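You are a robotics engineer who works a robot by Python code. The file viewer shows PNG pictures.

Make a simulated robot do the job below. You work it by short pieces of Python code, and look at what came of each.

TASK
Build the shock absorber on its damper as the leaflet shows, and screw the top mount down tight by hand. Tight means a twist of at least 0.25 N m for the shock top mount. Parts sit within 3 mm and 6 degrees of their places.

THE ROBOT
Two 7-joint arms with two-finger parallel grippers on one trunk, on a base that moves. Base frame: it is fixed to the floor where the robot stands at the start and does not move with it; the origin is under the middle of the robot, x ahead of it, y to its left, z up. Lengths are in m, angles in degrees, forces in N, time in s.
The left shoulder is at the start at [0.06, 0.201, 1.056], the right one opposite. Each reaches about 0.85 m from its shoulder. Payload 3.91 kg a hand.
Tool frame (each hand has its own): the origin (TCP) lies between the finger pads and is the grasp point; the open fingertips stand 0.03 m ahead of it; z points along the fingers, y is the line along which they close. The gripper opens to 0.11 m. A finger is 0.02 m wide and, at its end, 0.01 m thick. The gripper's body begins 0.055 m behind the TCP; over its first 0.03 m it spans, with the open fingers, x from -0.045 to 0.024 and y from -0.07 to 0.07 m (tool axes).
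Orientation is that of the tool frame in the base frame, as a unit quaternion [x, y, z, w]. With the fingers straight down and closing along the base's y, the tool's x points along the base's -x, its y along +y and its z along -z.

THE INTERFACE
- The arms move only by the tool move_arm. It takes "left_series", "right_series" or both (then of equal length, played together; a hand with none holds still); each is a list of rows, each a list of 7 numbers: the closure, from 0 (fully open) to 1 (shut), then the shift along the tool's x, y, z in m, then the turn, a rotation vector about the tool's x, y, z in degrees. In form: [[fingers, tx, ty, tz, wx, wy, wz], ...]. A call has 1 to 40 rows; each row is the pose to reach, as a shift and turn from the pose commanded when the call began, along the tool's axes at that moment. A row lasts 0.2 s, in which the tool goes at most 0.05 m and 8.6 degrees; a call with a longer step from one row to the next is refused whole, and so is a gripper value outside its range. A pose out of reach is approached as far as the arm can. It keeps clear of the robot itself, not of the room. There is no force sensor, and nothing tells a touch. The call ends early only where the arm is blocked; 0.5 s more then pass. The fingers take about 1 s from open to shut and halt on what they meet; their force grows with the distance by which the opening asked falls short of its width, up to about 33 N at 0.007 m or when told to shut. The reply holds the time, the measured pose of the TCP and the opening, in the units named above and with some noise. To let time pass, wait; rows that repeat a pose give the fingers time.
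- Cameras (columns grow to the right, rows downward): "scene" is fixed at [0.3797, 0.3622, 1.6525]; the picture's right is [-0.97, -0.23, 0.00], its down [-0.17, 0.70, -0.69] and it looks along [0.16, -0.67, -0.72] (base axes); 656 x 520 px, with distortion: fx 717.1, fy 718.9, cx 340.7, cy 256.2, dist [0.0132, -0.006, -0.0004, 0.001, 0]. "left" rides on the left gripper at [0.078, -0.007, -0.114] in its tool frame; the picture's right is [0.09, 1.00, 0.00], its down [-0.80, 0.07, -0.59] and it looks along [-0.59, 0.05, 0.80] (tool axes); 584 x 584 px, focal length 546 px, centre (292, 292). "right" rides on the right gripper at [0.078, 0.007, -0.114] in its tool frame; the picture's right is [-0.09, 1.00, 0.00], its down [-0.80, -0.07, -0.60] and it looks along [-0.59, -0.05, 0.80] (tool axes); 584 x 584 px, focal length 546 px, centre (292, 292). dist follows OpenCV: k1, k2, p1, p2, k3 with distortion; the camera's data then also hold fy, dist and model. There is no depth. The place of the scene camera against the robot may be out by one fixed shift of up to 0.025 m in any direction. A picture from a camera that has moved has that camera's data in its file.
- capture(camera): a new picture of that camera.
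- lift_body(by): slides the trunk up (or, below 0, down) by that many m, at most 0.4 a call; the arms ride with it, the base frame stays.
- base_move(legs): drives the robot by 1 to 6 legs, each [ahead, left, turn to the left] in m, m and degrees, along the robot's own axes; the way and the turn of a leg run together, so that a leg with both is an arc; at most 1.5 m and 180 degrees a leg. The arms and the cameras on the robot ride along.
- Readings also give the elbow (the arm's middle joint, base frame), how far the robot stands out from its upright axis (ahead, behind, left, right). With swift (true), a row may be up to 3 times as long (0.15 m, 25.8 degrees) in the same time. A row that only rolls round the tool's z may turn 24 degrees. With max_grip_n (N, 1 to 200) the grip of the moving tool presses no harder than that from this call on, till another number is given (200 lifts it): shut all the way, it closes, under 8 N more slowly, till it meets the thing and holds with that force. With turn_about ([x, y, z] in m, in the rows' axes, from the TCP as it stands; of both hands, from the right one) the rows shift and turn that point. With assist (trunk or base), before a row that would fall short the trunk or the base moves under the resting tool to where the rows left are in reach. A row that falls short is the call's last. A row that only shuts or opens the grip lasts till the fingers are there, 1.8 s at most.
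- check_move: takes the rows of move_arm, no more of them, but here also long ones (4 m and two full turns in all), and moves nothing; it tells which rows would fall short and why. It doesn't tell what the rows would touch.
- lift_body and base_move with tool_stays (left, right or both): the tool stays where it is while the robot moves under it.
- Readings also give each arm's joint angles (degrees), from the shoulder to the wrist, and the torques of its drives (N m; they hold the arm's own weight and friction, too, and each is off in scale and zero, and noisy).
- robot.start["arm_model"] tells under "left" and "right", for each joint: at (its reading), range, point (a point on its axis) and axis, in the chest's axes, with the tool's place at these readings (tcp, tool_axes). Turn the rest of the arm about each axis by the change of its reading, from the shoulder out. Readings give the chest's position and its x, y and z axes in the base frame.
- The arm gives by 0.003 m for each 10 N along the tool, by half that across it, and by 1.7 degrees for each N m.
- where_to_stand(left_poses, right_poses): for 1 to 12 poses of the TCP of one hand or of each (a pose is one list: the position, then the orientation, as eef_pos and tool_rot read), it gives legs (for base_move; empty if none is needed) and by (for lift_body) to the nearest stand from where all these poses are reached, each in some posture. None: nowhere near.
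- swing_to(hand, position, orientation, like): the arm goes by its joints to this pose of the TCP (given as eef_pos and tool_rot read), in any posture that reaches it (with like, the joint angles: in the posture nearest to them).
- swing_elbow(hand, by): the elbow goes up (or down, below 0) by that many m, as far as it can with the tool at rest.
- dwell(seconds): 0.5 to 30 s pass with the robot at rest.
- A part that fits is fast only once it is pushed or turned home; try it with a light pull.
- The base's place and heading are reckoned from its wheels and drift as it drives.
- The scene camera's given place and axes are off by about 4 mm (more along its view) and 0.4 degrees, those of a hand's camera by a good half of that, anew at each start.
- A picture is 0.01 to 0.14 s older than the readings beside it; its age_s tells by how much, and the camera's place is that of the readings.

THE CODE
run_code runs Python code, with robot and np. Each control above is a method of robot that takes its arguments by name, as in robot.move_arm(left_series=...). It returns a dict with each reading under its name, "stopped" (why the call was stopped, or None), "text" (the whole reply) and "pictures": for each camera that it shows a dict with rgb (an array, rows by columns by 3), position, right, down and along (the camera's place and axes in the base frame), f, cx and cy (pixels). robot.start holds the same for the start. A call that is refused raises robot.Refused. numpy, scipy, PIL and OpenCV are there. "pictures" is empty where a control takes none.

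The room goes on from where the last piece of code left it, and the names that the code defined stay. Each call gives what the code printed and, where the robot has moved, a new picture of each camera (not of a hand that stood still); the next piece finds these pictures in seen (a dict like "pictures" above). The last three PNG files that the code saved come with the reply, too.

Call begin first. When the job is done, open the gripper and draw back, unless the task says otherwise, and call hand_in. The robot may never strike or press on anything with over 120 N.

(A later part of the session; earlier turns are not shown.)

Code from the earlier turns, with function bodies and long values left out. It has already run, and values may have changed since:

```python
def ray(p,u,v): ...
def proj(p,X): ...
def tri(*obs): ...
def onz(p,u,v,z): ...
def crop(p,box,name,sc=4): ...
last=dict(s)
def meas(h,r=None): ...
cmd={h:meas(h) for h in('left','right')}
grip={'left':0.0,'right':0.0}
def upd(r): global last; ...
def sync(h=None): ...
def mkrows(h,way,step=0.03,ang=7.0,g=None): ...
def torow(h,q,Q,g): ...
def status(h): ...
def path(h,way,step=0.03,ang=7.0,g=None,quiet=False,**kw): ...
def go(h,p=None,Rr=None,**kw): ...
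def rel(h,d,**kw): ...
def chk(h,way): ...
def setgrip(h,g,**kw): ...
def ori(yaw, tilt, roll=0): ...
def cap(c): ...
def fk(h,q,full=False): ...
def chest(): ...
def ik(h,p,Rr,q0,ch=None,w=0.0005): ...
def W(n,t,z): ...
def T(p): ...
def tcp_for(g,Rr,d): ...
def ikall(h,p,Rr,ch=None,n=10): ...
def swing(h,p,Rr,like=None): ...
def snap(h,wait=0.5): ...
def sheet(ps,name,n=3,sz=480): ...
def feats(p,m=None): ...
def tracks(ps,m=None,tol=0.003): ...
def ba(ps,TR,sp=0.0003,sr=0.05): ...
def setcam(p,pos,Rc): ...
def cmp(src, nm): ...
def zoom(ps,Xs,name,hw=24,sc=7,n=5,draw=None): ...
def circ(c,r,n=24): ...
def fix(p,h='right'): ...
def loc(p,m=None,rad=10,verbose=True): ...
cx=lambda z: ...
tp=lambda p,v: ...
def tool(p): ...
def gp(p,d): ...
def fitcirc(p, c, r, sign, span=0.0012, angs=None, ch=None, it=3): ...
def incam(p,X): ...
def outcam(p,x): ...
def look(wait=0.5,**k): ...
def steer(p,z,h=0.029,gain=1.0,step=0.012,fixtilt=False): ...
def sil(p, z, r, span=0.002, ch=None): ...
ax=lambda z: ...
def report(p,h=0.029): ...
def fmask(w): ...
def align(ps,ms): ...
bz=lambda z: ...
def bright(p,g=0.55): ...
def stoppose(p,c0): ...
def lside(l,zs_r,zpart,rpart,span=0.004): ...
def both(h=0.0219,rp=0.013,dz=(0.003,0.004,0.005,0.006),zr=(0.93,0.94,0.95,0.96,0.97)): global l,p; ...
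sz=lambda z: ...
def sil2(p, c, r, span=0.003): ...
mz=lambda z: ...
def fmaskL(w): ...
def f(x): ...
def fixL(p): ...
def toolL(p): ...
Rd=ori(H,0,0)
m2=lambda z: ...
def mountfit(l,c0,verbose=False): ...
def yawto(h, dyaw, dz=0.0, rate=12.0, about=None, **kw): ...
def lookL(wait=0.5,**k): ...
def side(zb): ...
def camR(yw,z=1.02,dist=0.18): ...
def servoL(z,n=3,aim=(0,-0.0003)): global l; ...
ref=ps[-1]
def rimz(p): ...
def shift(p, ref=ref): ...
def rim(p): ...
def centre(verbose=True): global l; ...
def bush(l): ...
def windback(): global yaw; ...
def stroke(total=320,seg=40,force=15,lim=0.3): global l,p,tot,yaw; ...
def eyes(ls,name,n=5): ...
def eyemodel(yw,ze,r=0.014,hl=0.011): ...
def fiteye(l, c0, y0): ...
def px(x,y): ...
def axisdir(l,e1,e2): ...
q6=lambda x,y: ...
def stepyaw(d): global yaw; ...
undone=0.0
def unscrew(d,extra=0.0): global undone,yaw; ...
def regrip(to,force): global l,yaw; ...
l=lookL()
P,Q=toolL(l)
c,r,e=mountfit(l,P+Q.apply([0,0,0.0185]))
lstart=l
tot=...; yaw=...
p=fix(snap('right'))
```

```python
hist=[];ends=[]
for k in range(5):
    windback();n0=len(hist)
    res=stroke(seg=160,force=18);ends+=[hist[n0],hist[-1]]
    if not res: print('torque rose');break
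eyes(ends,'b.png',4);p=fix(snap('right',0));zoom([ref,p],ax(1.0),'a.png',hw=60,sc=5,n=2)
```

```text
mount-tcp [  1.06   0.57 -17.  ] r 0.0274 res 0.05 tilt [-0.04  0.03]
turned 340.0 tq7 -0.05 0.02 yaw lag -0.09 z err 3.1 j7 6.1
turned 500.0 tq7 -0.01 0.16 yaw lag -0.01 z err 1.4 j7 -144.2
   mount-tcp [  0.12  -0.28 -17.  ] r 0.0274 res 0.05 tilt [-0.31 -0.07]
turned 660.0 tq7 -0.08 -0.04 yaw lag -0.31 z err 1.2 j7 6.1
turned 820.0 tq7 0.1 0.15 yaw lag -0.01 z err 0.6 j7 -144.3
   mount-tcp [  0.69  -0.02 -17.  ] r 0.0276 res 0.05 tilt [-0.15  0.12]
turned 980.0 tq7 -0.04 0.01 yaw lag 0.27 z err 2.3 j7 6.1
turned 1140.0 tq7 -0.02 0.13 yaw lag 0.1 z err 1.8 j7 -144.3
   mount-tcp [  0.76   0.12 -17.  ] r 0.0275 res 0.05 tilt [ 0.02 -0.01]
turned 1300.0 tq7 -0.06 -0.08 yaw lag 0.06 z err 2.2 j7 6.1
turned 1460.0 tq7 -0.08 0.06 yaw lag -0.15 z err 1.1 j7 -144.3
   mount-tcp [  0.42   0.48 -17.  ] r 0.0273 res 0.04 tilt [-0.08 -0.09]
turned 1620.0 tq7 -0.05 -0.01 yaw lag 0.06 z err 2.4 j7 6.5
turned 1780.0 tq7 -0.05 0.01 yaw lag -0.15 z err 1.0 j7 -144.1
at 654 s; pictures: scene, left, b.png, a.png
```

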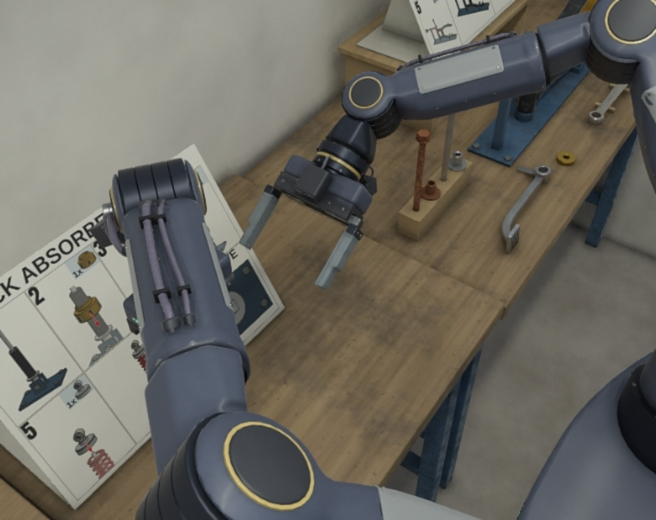

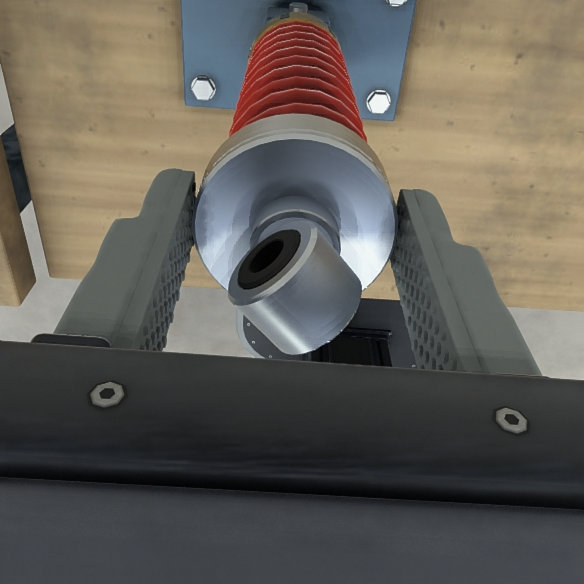

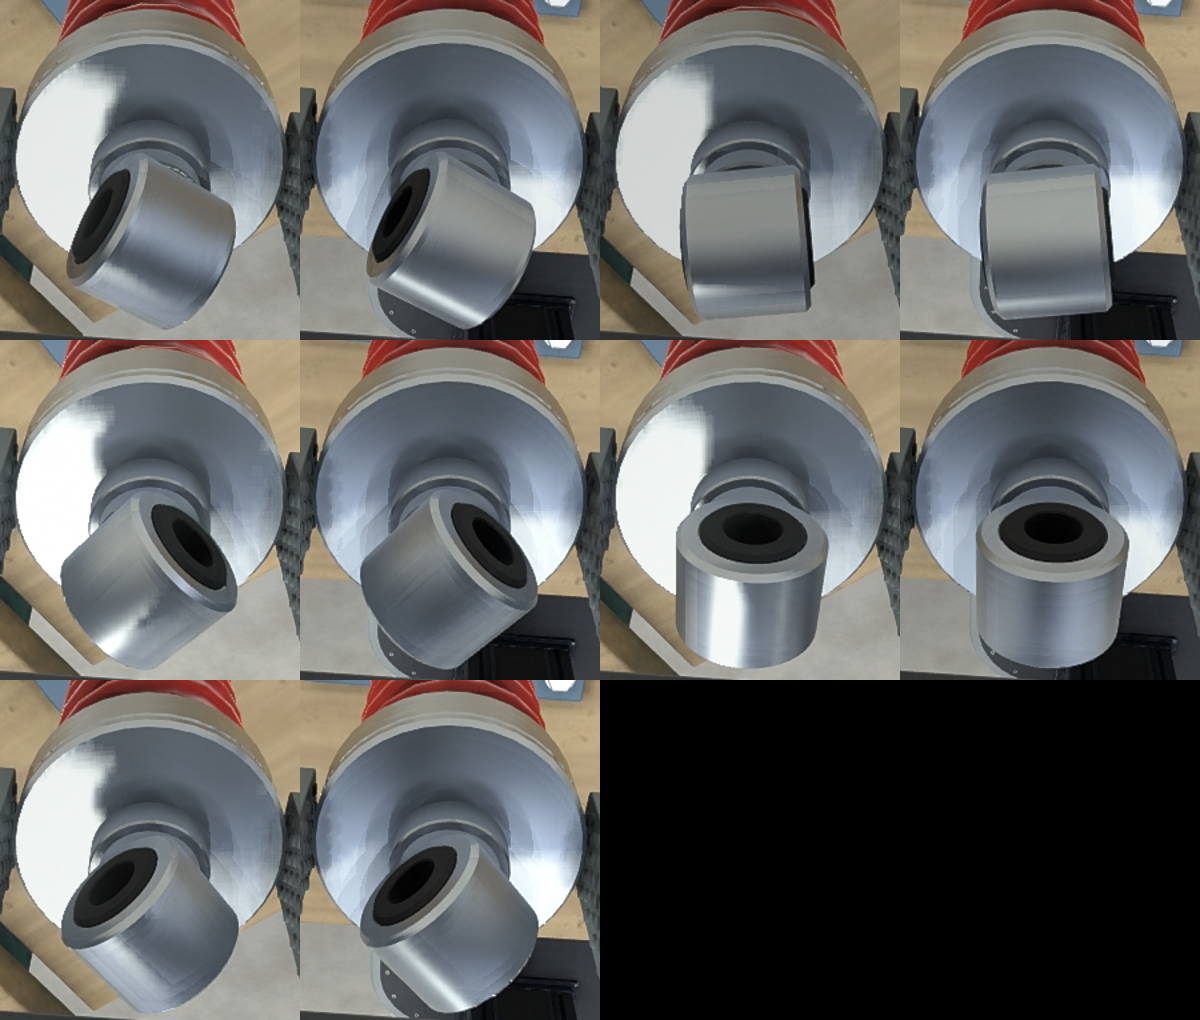

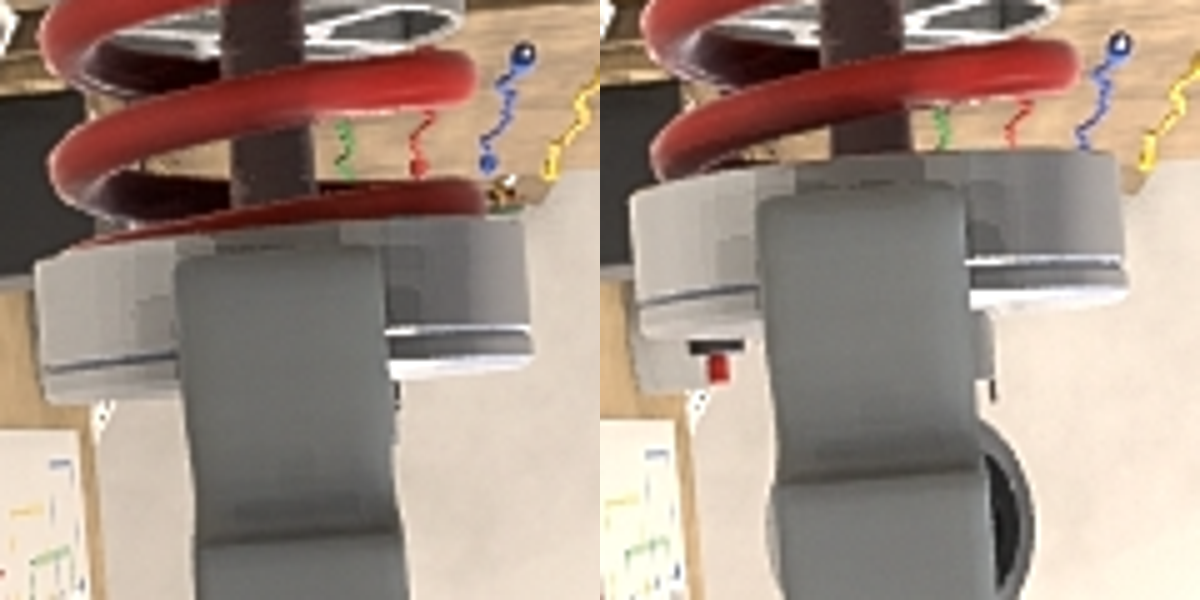

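```python
regrip(41,30);l0=l
eye0=41.5;y0=np.degrees((toolL(l0)[1]*Rd.inv()).as_rotvec())[2];fw=[]
for i in range(14):
    fw.append(stepyaw(-3))
    if fw[-1][1]<-0.5: break
print('fwd',[(float(a),b) for a,b in fw])
l1=fixL(snap('left'));eyes([l0,l1],'a.png');status('left');crop(l1,(220,200,380,370),'b.png',6)
```

```text
mount-tcp [ -1.17   0.18 -17.  ] r 0.0274 res 0.06 tilt [0.09 0.24]
fwd [(38.9, -0.02), (36.1, -0.02), (33.0, -0.08), (29.9, -0.04), (26.9, 0.01), (24.1, -0.04), (20.8, -0.02), (18.0, 0.03), (14.5, -0.13), (11.9, -0.11), (9.1, -0.15), (5.8, -0.19), (3.2, -0.2), (-0.2, -0.28)]
left p [ 0.6481 -0.0787  1.0189] err mm [-2.8  1.   0.6] rot err [0.14 0.09 0.27] w 0.056 q [2.6, 39.5, 21.4, 74.2, -33.9, 76.6, 24.6] tq [-7.41, -13.94, 3.94, -7.69, 0.15, -0.89, -0.33]
at 668 s; pictures: scene, left, a.png, b.png
```

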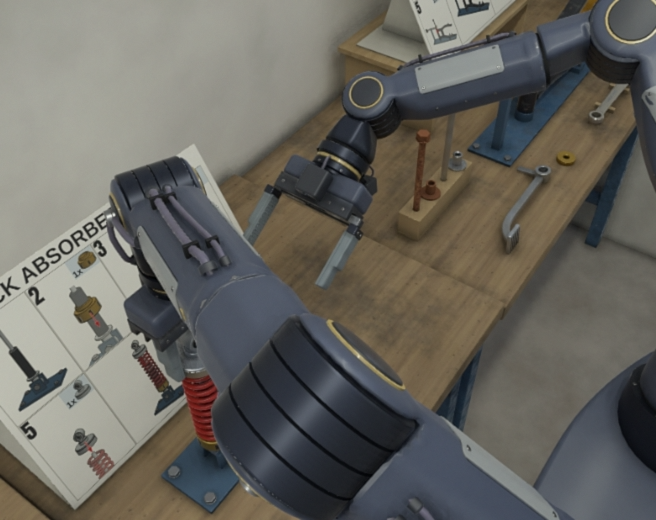

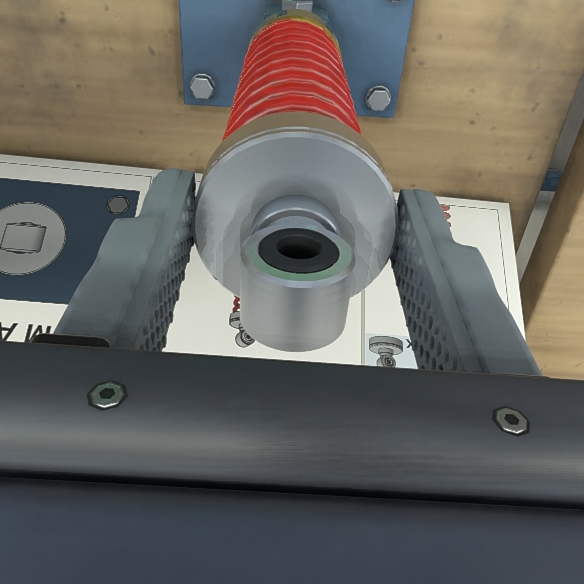

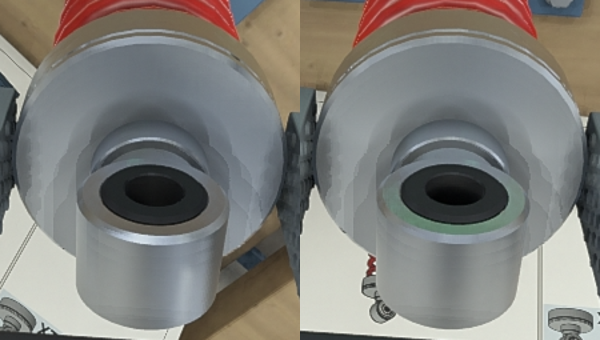

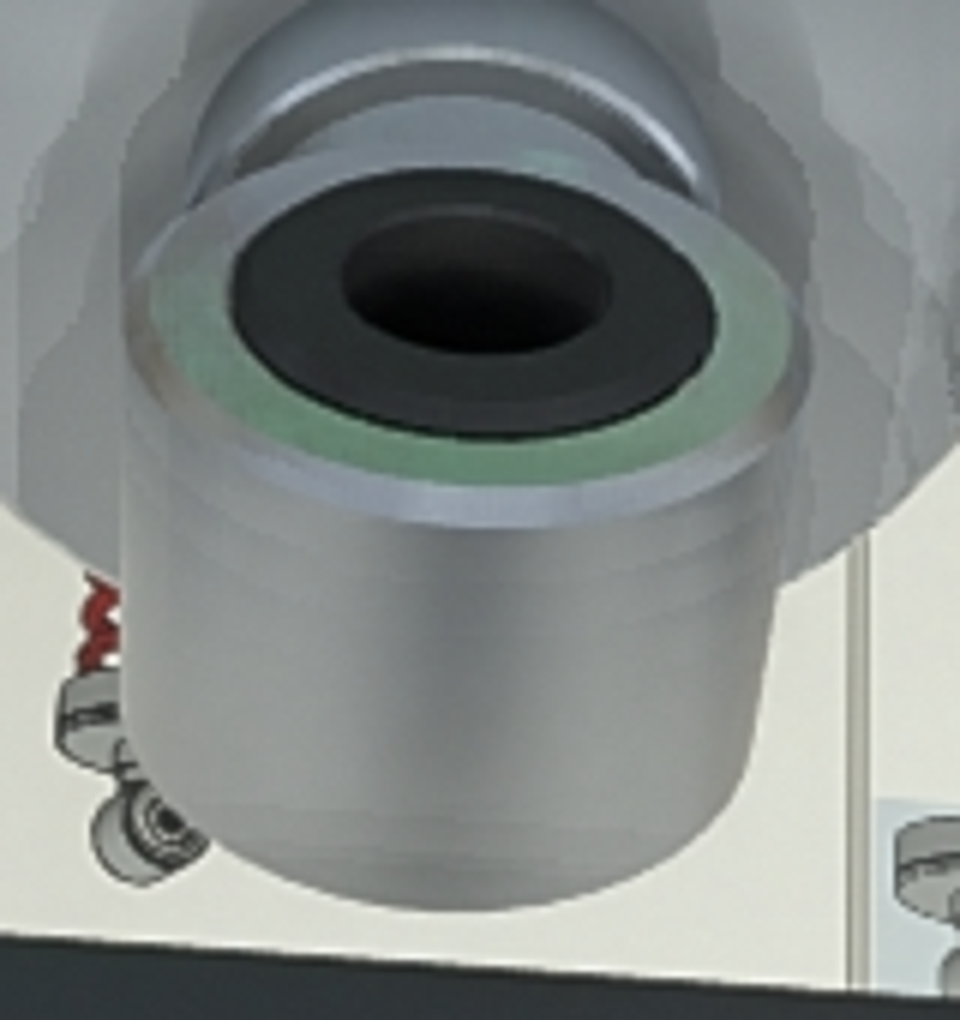

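```python
l1m=loc(l1,fmaskL(0.055));print('eye heading (plate is 0.6)',axisdir(l1m,(q6(122,345),q6(122,700)),(q6(803,410),q6(752,750))))
grip['left']=0.33;upd(robot.move_arm(left_series=[[0.33,0,0,0,0,0,0]]))
def free(d):
    global yaw
    yawto('left',d,rate=8,quiet=True);yaw+=d;return last['left_joint torques'][6]
a=[free(3) for i in range(12)];b=[free(-3) for i in range(12)]
print('ccw',a,np.mean(a));print('cw',b,np.mean(b))
```

```text
loc 26 in 23 med 0.16 d mm [ 0.3 -1.2 -1.5] deg [-0.27  0.18  0.01]
eye heading (plate is 0.6) [np.float64(1.1), np.float64(1.0)]
ccw [0.01, 0.07, 0.01, 0.02, -0.04, 0.07, 0.05, 0.07, -0.03, 0.08, 0.08, 0.02] 0.03416666666666667
cw [-0.01, 0.0, 0.01, 0.0, -0.02, 0.04, 0.09, 0.06, -0.02, 0.05, 0.01, -0.03] 0.015000000000000001
at 681 s; pictures: scene, left
```

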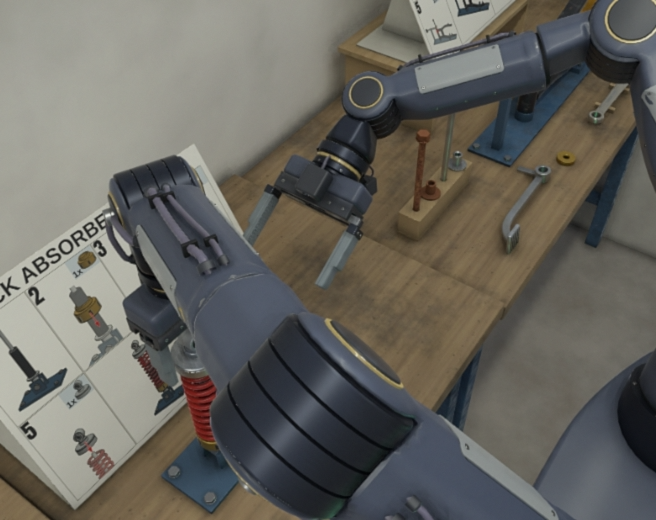

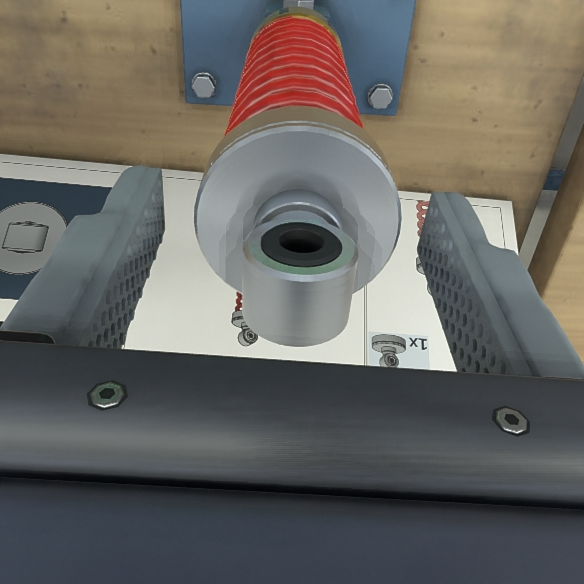

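```python
grip['left']=1.0;upd(robot.move_arm(left_series=[[1.0,0,0,0,0,0,0]],max_grip_n=30));upd(robot.dwell(seconds=0.5))
tq=[]
for d in(-1.5,-1.5,-1.4):
    tq.append(free(d))
for i in range(4): upd(robot.dwell(seconds=0.5));tq.append(last['left_joint torques'][6])
print('torque readings',tq);status('left')
free(0.5)
pa=fix(snap('right'))
rel('left',[0,0,0.003],step=0.001);pb=fix(snap('right'))
rel('left',[0,0,-0.003],step=0.001,quiet=True)
grip['left']=0.2;upd(robot.move_arm(left_series=[[0.2,0,0,0,0,0,0]]))
lf=loc(fixL(snap('left')),fmaskL(0.088));crop(lf,(220,200,380,370),'b.png',6)
zoom([pa,pb],ax(1.0),'a.png',hw=60,sc=5,n=2)
```

```text
torque readings [-0.28, -0.33, -0.34, -0.19, -0.22, -0.2, -0.25]
left p [ 0.6511 -0.0789  1.0196] err mm [0.2 0.8 1.3] rot err [0.14 0.08 0.44] w 0.0556 q [2.9, 39.8, 21.9, 74.0, -34.4, 76.7, 20.5] tq [-8.21, -13.75, 4.32, -6.92, 0.53, -0.61, -0.25]
left p [ 0.6511 -0.0789  1.0197] err mm [ 0.2  0.8 -1.6] rot err [ 0.14  0.08 -0.06] w 0.0556 q [2.9, 39.7, 21.9, 74.1, -34.3, 76.7, 20.6] tq [-9.91, -16.75, 5.52, -7.67, 0.88, 0.0, 0.06]
loc 26 in 24 med 0.13 d mm [-1.   0.4 -2.2] deg [-0.37 -0.   -0.1 ]
at 691 s; pictures: scene, left, b.png, a.png
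```

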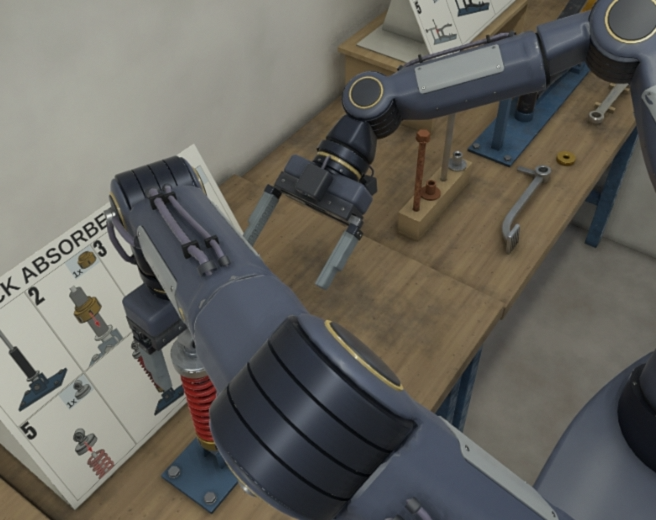

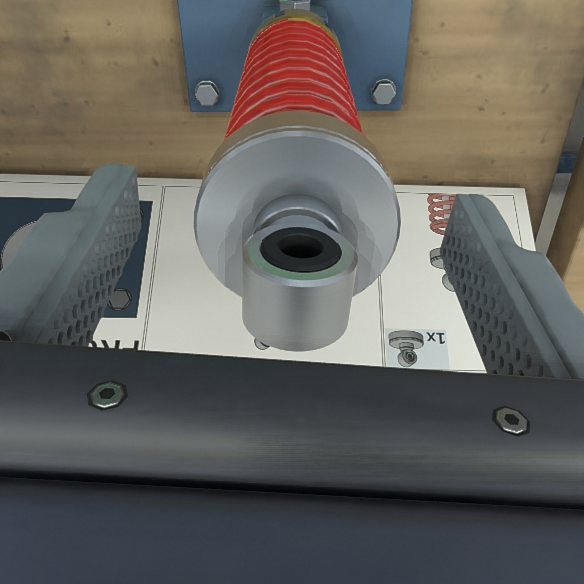

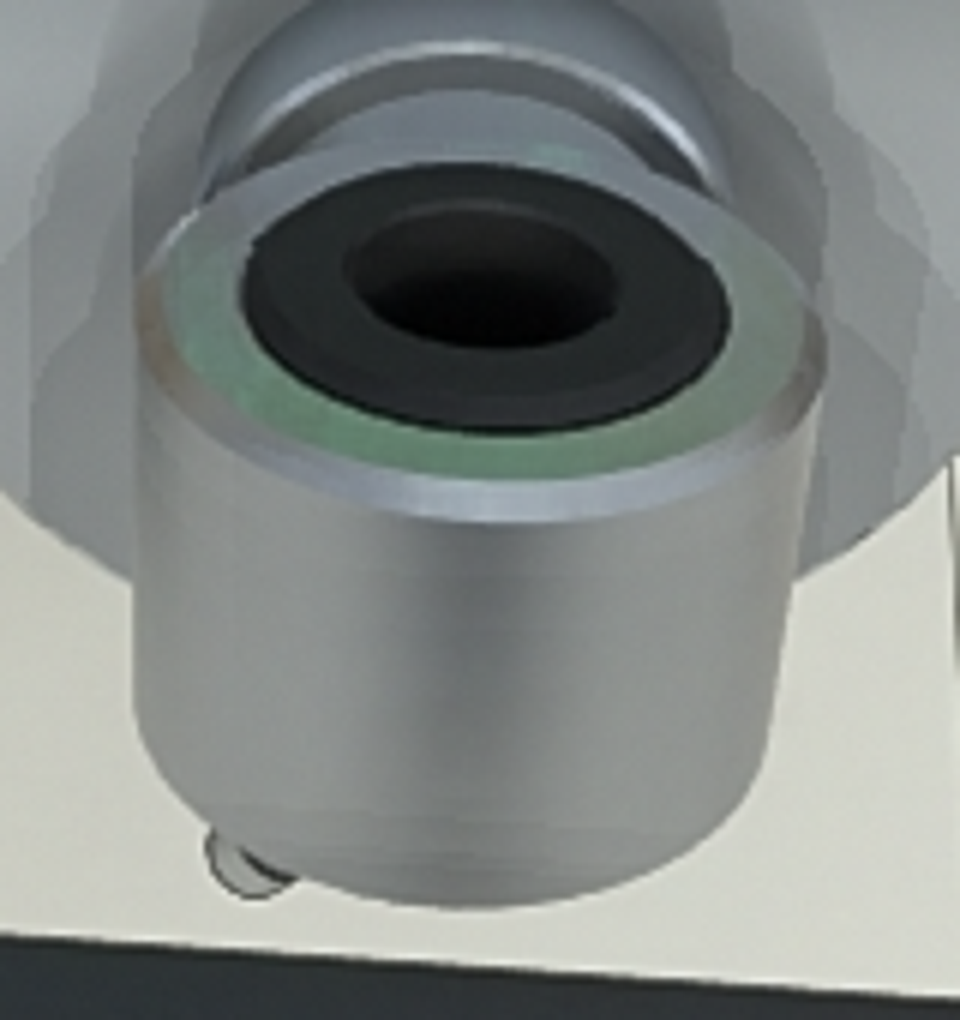

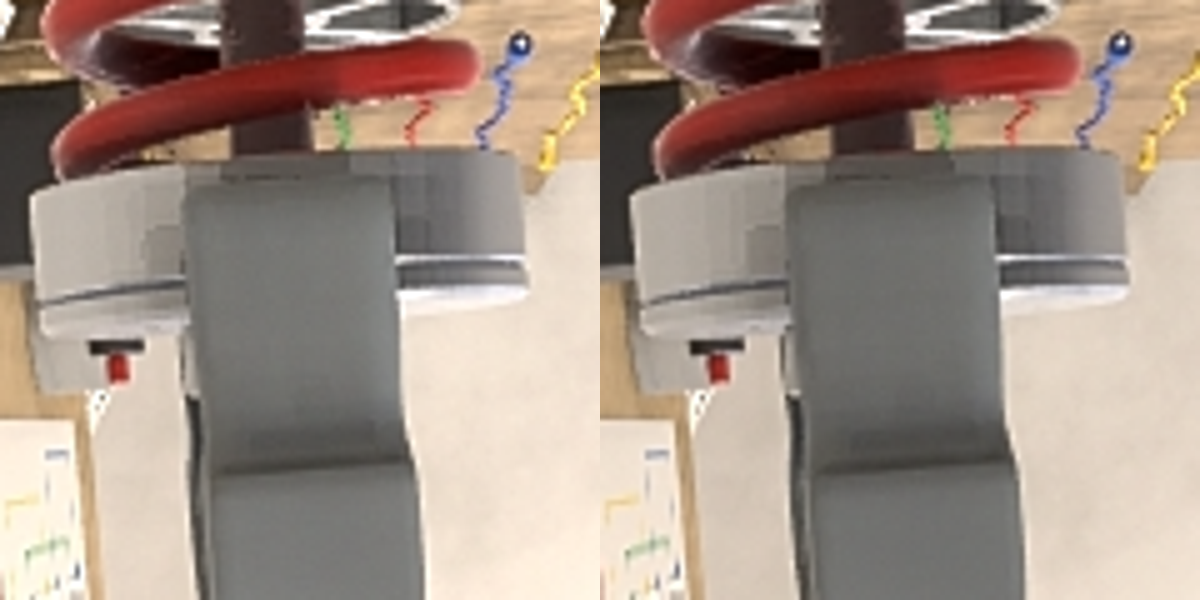

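```python
e=axisdir(lf,(q6(135,340),q6(133,690)),(q6(822,410),q6(768,740)));eye=np.mean(e)-0.6;print('eye',e,eye,'hand yaw',yaw)
undone=0.0
regrip(-180,25);hist=[l]
ok=unscrew(160) and unscrew(160);hist.append(fixL(snap('left')))
for k in range(4):
    if not ok: break
    regrip(-180,18);hist.append(l)
    ok=unscrew(160) and unscrew(160);hist.append(fixL(snap('left')))
print('eye now',eye+undone-1800)
eyes(hist,'b.png',4);p=fix(snap('right',0));print(rim(p));zoom([ref,p],ax(1.0),'a.png',hw=60,sc=5,n=2)
```

```text
eye [np.float64(-3.4), np.float64(-3.7)] -4.1499999999999995 hand yaw -4.9
   mount-tcp [  1.03  -0.04 -17.  ] r 0.0273 res 0.08 tilt [-0.18 -0.06]
undone 160.0 tq7 0.1 z err 2.3 j7 6.7
undone 320.0 tq7 0.12 z err 1.5 j7 154.6
   mount-tcp [  0.95   0.78 -17.  ] r 0.0273 res 0.05 tilt [-0.4  -0.19]
undone 480.0 tq7 0.0 z err 1.0 j7 6.8
undone 640.0 tq7 0.11 z err 0.9 j7 154.4
   mount-tcp [  0.31   0.15 -17.  ] r 0.0274 res 0.11 tilt [-0.07 -0.16]
undone 800.0 tq7 0.07 z err 1.4 j7 6.8
undone 960.0 tq7 0.05 z err 0.5 j7 154.7
   mount-tcp [  0.98   0.33 -17.  ] r 0.0274 res 0.07 tilt [ 0.06 -0.08]
undone 1120.0 tq7 0.02 z err 1.2 j7 6.9
undone 1280.0 tq7 0.11 z err 1.2 j7 154.8
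   mount-tcp [  1.51   0.81 -17.  ] r 0.0274 res 0.08 tilt [-0.13 -0.06]
undone 1440.0 tq7 0.12 z err 0.8 j7 6.5
undone 1600.0 tq7 0.1 z err 1.4 j7 155.5
eye now -204.1500000000001
(992.4, -0.34)
at 768 s; pictures: scene, left, b.png, a.png
```

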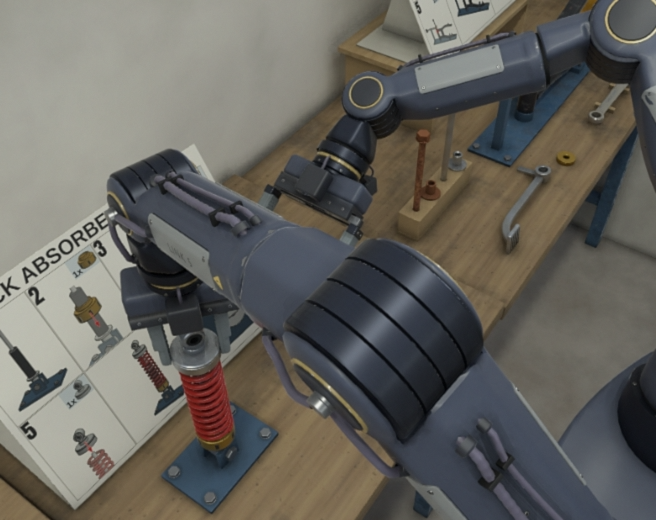

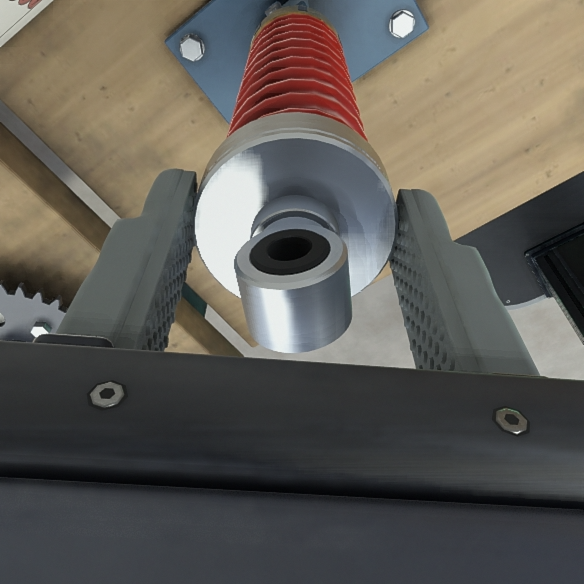

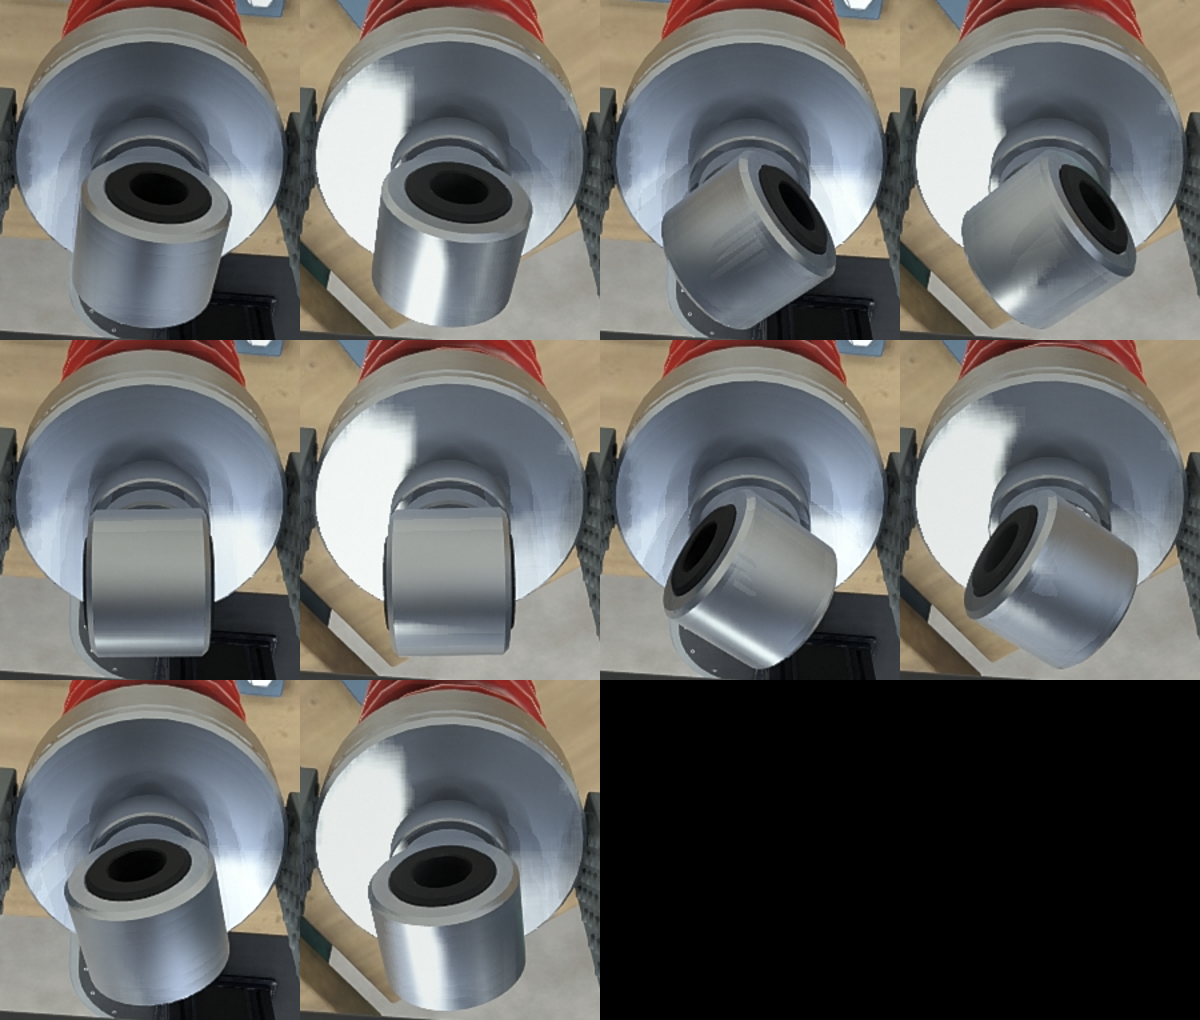

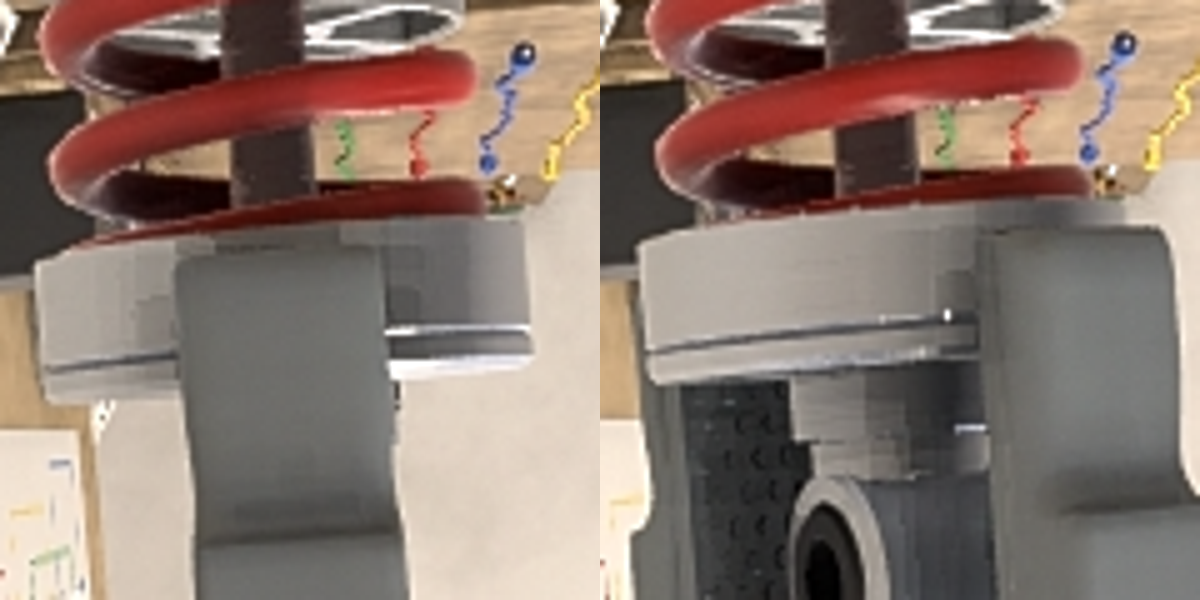

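```python
regrip(-180,25)
unscrew(160);unscrew(30,extra=0.002);print('rim',rim(fix(snap('right'))))
for i in range(8):
    unscrew(10);p=fix(snap('right'));rz=rim(p);print('   eye',eye+undone-1800,'hand',yaw,'rim',rz)
    if rz[0] is None or abs(rz[0]-993.2)>0.6: break
rel('left',[0,0,0.0015],quiet=True)
lstart=fixL(snap('left'));print('rim',rim(fix(snap('right',0))));crop(lstart,(220,200,380,370),'b.png',6)
```

```text
mount-tcp [  1.4   0.5 -17. ] r 0.0273 res 0.09 tilt [-0.1  -0.07]
undone 1760.0 tq7 0.12 z err 0.5 j7 6.8
undone 1790.0 tq7 0.09 z err -1.5 j7 34.6
rim (993.04, -0.41)
undone 1800.0 tq7 0.06 z err -1.4 j7 43.6
   eye -4.150000000000091 hand 20.0 rim (993.2, -0.29)
undone 1810.0 tq7 0.1 z err -1.4 j7 53.7
   eye 5.849999999999909 hand 30.0 rim (993.2, -0.25)
undone 1820.0 tq7 0.05 z err 0.9 j7 63.0
   eye 15.849999999999909 hand 40.0 rim (994.65, -0.09)
rim (996.12, 0.06)
at 785 s; pictures: scene, left, b.png
```

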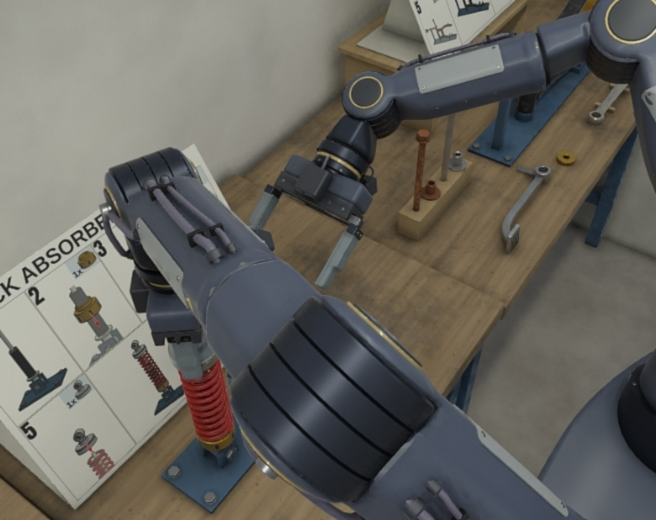

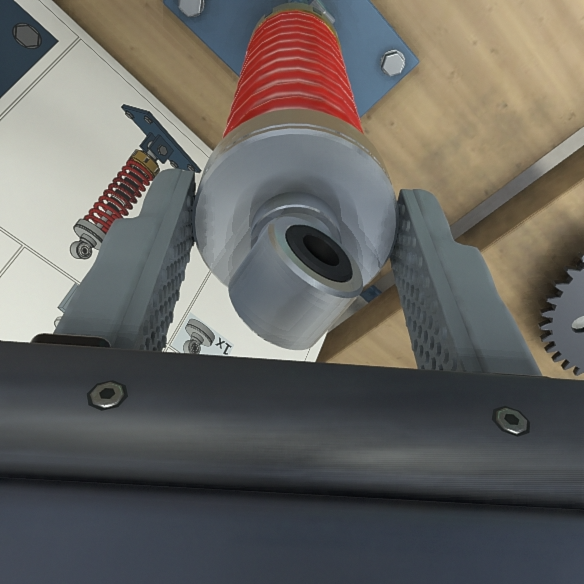

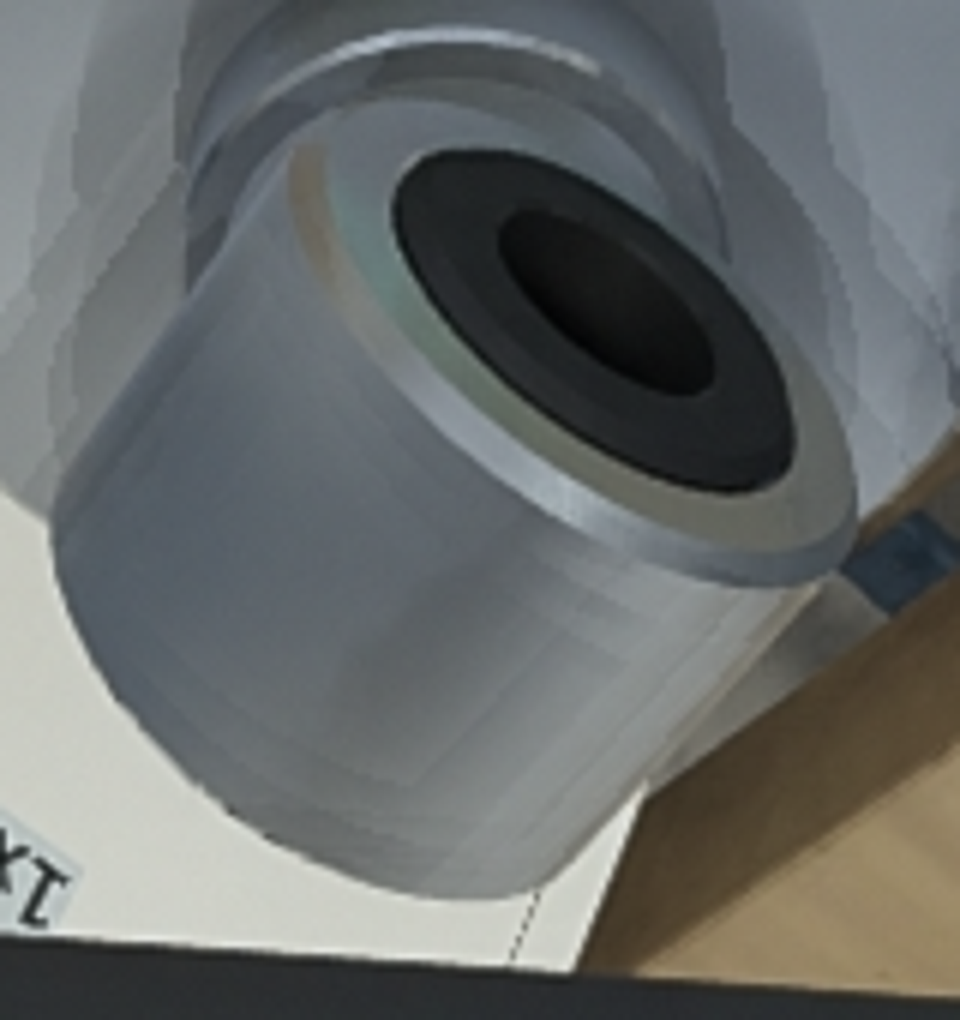

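```python
e=axisdir(lstart,(q6(240,215),q6(70,480)),(q6(820,592),q6(590,845)));eye=np.mean(e)-0.6;print('eye',e,eye)
d=36-eye;yawto('left',d,rate=8,quiet=True);yaw+=d
stalled=0
for dz in(0.002,0.001,0.001,0.001,0.001):
    rel('left',[0,0,-dz],step=0.001,quiet=True);p=fix(snap('right'));rz=rim(p);print('cmd z',cmd['left'][0][2],'rim',rz)
    if rz[0]<993.35: stalled+=1
    if stalled==3: break
tot=0.0
for dy in(-60,-60,-60,-60):
    ok=yawto('left',dy,dz=-0.0002,rate=8,quiet=True);yaw+=dy;tot-=dy
    p=fix(snap('right'));print('turned',tot,'rim',rim(p),'tq7',last['left_joint torques'][6],'j7',last['left_joint angles'][6])
rel('left',[0,0,0.004],step=0.001);p=fix(snap('right'));print('pulled',rim(p))
rel('left',[0,0,-0.0025],step=0.001);p=fix(snap('right'));print('neutral',rim(p))
```

```text
eye [np.float64(14.8), np.float64(12.2)] 12.9
cmd z 1.0260790386573762 rim (993.9, -0.25)
cmd z 1.0250790386573763 rim (993.2, -0.26)
cmd z 1.0240790386573764 rim (993.2, -0.29)
cmd z 1.0230790386573765 rim (993.11, -0.13)
turned 60.0 rim (993.0, -0.34) tq7 0.02 j7 28.6
turned 120.0 rim (992.8, -0.33) tq7 0.08 j7 -27.3
turned 180.0 rim (992.61, -0.36) tq7 -0.03 j7 -83.8
turned 240.0 rim (992.4, -0.39) tq7 -0.01 j7 -141.1
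left p [ 0.6488 -0.0778  1.0251] err mm [-2.1  1.9 -1.2] rot err [ 0.04  0.23 -0.21] w 0.0558 q [18.5, 47.7, 53.1, 73.5, -54.0, 87.9, -141.2] tq [-8.37, -16.57, 5.92, -7.33, -0.18, -0.43, -0.03]
pulled (992.4, -0.53)
left p [ 0.6488 -0.0778  1.025 ] err mm [-2.1  1.9  1.2] rot err [ 0.04  0.23 -0.21] w 0.0558 q [18.5, 47.7, 53.1, 73.5, -54.0, 87.9, -141.3] tq [-7.57, -13.84, 4.68, -6.24, -0.21, -0.51, -0.01]
neutral (992.5, -0.28)
at 804 s; pictures: scene, left
```

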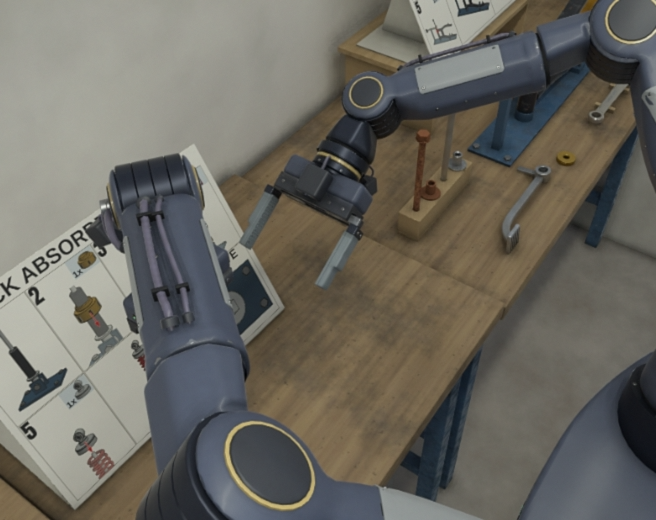

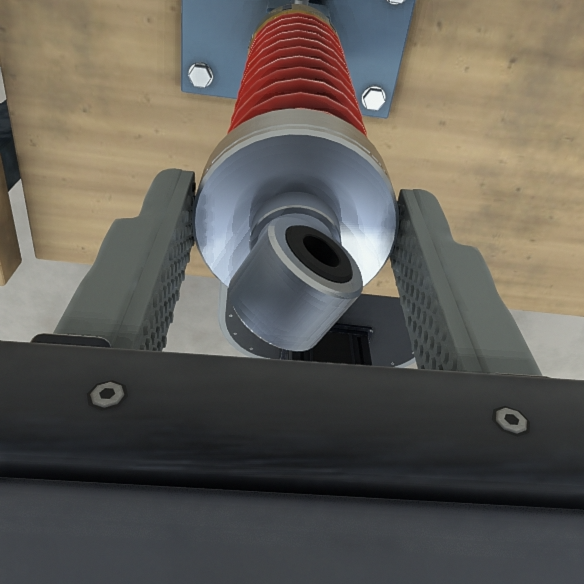

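```python
hist=[];res=True
for total in(320,320,320,320,256):
    windback();res=stroke(total=total,seg=160,force=20)
    if not res: print('torque rose');break
if res:
    regrip(60,200);l0=l
    eye0=60.0;y0=np.degrees((toolL(l0)[1]*Rd.inv()).as_rotvec())[2];fw=[]
    for i in range(18):
        fw.append(stepyaw(-3))
        if fw[-1][1]<-0.5: break
    print('fwd',[(float(a),b) for a,b in fw])
    l1=fixL(snap('left'));eyes([l0,l1],'a.png');status('left');crop(l1,(220,200,380,370),'b.png',6)
```

```text
mount-tcp [  0.83  -0.65 -17.  ] r 0.0274 res 0.05 tilt [-0.31 -0.08]
turned 400.0 tq7 -0.04 -0.04 yaw lag 0.06 z err 1.8 j7 7.0
turned 560.0 tq7 -0.06 0.12 yaw lag -0.01 z err 1.2 j7 -144.0
   mount-tcp [  0.19  -0.59 -17.  ] r 0.0274 res 0.05 tilt [-0.09 -0.08]
turned 720.0 tq7 -0.02 0.0 yaw lag -0.2 z err 0.6 j7 6.8
turned 880.0 tq7 -0.06 -0.01 yaw lag 0.1 z err 0.9 j7 -143.7
   mount-tcp [  0.85  -0.53 -17.  ] r 0.0274 res 0.05 tilt [-0.21 -0.25]
turned 1040.0 tq7 -0.08 0.03 yaw lag -0.09 z err 1.6 j7 7.0
turned 1200.0 tq7 -0.02 -0.02 yaw lag -0.15 z err 2.1 j7 -143.9
   mount-tcp [  1.    -0.38 -17.  ] r 0.0275 res 0.05 tilt [-0.02 -0.  ]
turned 1360.0 tq7 -0.04 0.07 yaw lag -0.2 z err 0.2 j7 6.7
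turned 1520.0 tq7 -0.04 -0.06 yaw lag -0.15 z err 0.9 j7 -144.0
   mount-tcp [  0.26  -0.26 -17.  ] r 0.0275 res 0.05 tilt [-0.08 -0.09]
turned 1680.0 tq7 -0.1 -0.05 yaw lag 0.16 z err 1.7 j7 7.4
turned 1776.0 tq7 -0.03 0.07 yaw lag 0.09 z err 2.2 j7 -82.8
   mount-tcp [ -1.17  -0.37 -17.  ] r 0.0274 res 0.06 tilt [0.14 0.1 ]
fwd [(57.1, -0.05), (54.1, -0.01), (51.2, 0.0), (48.2, -0.03), (45.1, -0.04), (42.1, -0.02), (39.2, -0.04), (35.9, -0.04), (33.1, -0.06), (30.1, 0.0), (27.1, -0.08), (24.1, -0.1), (21.2, -0.2), (18.4, -0.23), (15.4, -0.28), (12.4, -0.32), (9.4, -0.34), (6.4, -0.43)]
left p [ 0.6496 -0.079   1.0206] err mm [-1.3  0.7  2.3] rot err [ 0.23 -0.03  0.49] w 0.0557 q [3.0, 39.8, 22.2, 73.9, -34.5, 77.0, 32.1] tq [-8.3, -12.65, 4.0, -6.63, 0.38, -0.69, -0.37]
at 902 s; pictures: scene, left, a.png, b.png
```

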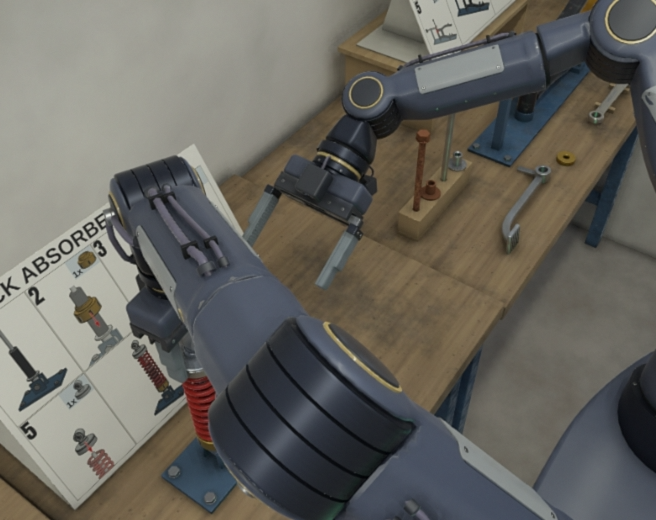

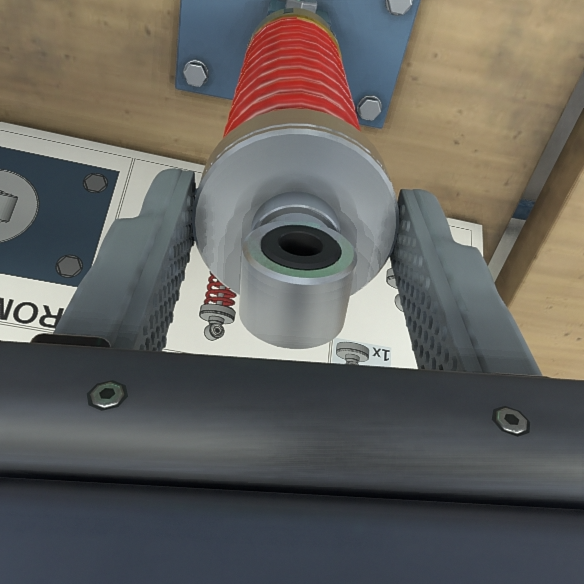

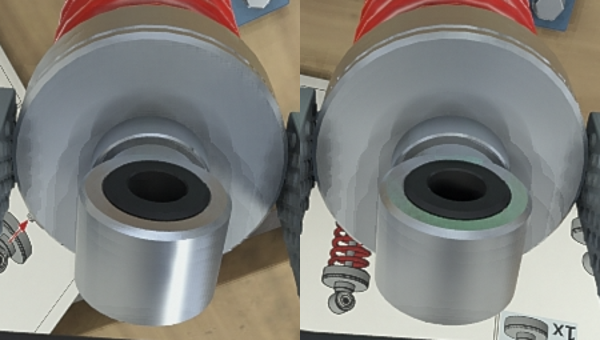

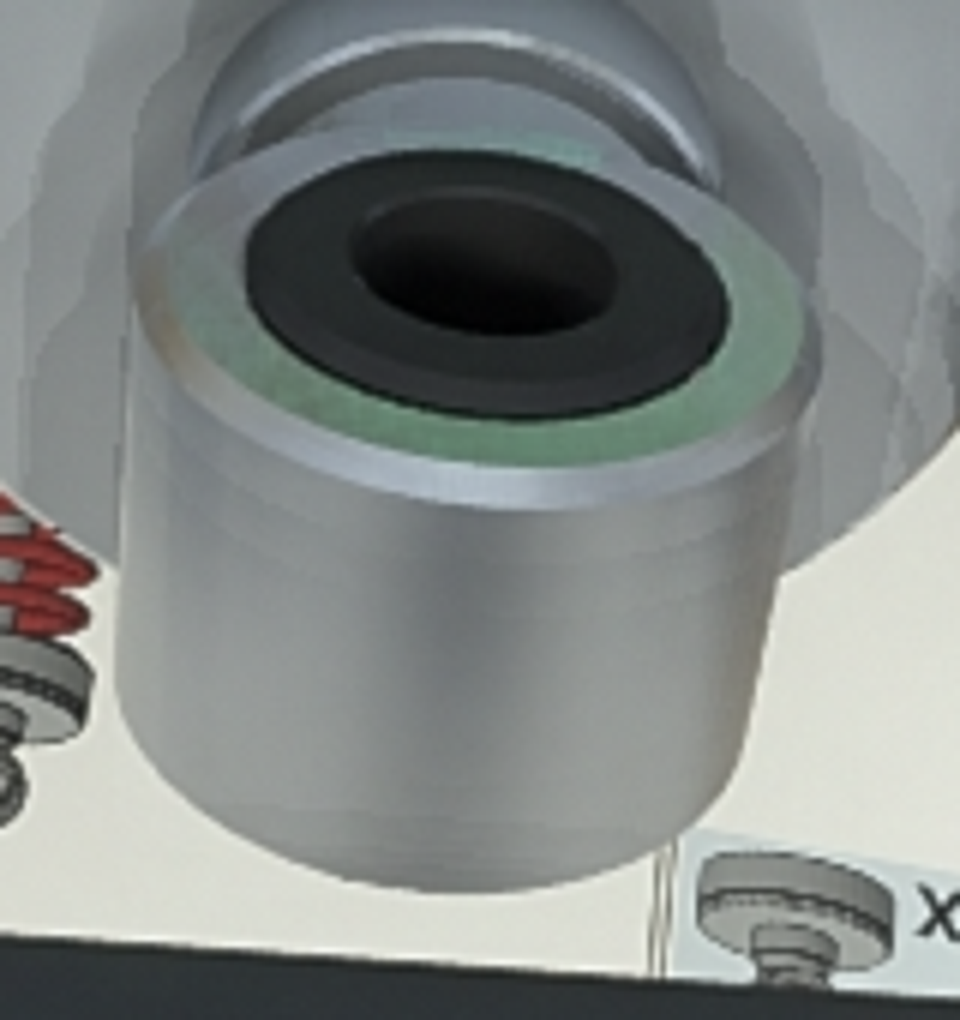

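```python
e=axisdir(l1,(q6(132,310),q6(116,660)),(q6(810,410),q6(745,735)));eye=np.mean(e)-0.6;print('eye',e,eye)
d=-(eye-0.5);tq=[free(d/2),free(d/2)];print('turned',d,'torque',tq)
free(0.6)
pa=fix(snap('right'));rel('left',[0,0,0.003],step=0.001,quiet=True);pb=fix(snap('right'));rel('left',[0,0,-0.003],step=0.001,quiet=True)
grip['left']=0.0;upd(robot.move_arm(left_series=[[0.0,0,0,0,0,0,0]]))
lf=loc(fixL(snap('left')),fmaskL(0.11));crop(lf,(220,200,380,370),'b.png',6)
rel('left',[0,0,0.09],step=0.015)
pf=fix(snap('right'));zoom([pa,pb,pf],ax(1.005),'a.png',hw=70,sc=4,n=3)
```

```text
eye [np.float64(6.3), np.float64(6.1)] 5.6
turned -5.1 torque [-0.45, -0.48]
loc 58 in 50 med 0.22 d mm [-0.3 -0.2 -0.1] deg [-0.48 -0.02  0.05]
left p [ 0.6502 -0.0793  1.1105] err mm [-0.7  0.4  2.2] rot err [-0.18  0.27 -0.12] w 0.11 q [-0.9, 36.8, 23.5, 62.5, -32.4, 90.9, 24.0] tq [-6.91, -12.98, 2.61, -6.77, 0.19, -0.08, 0.02]
at 910 s; pictures: scene, left, b.png, a.png
```

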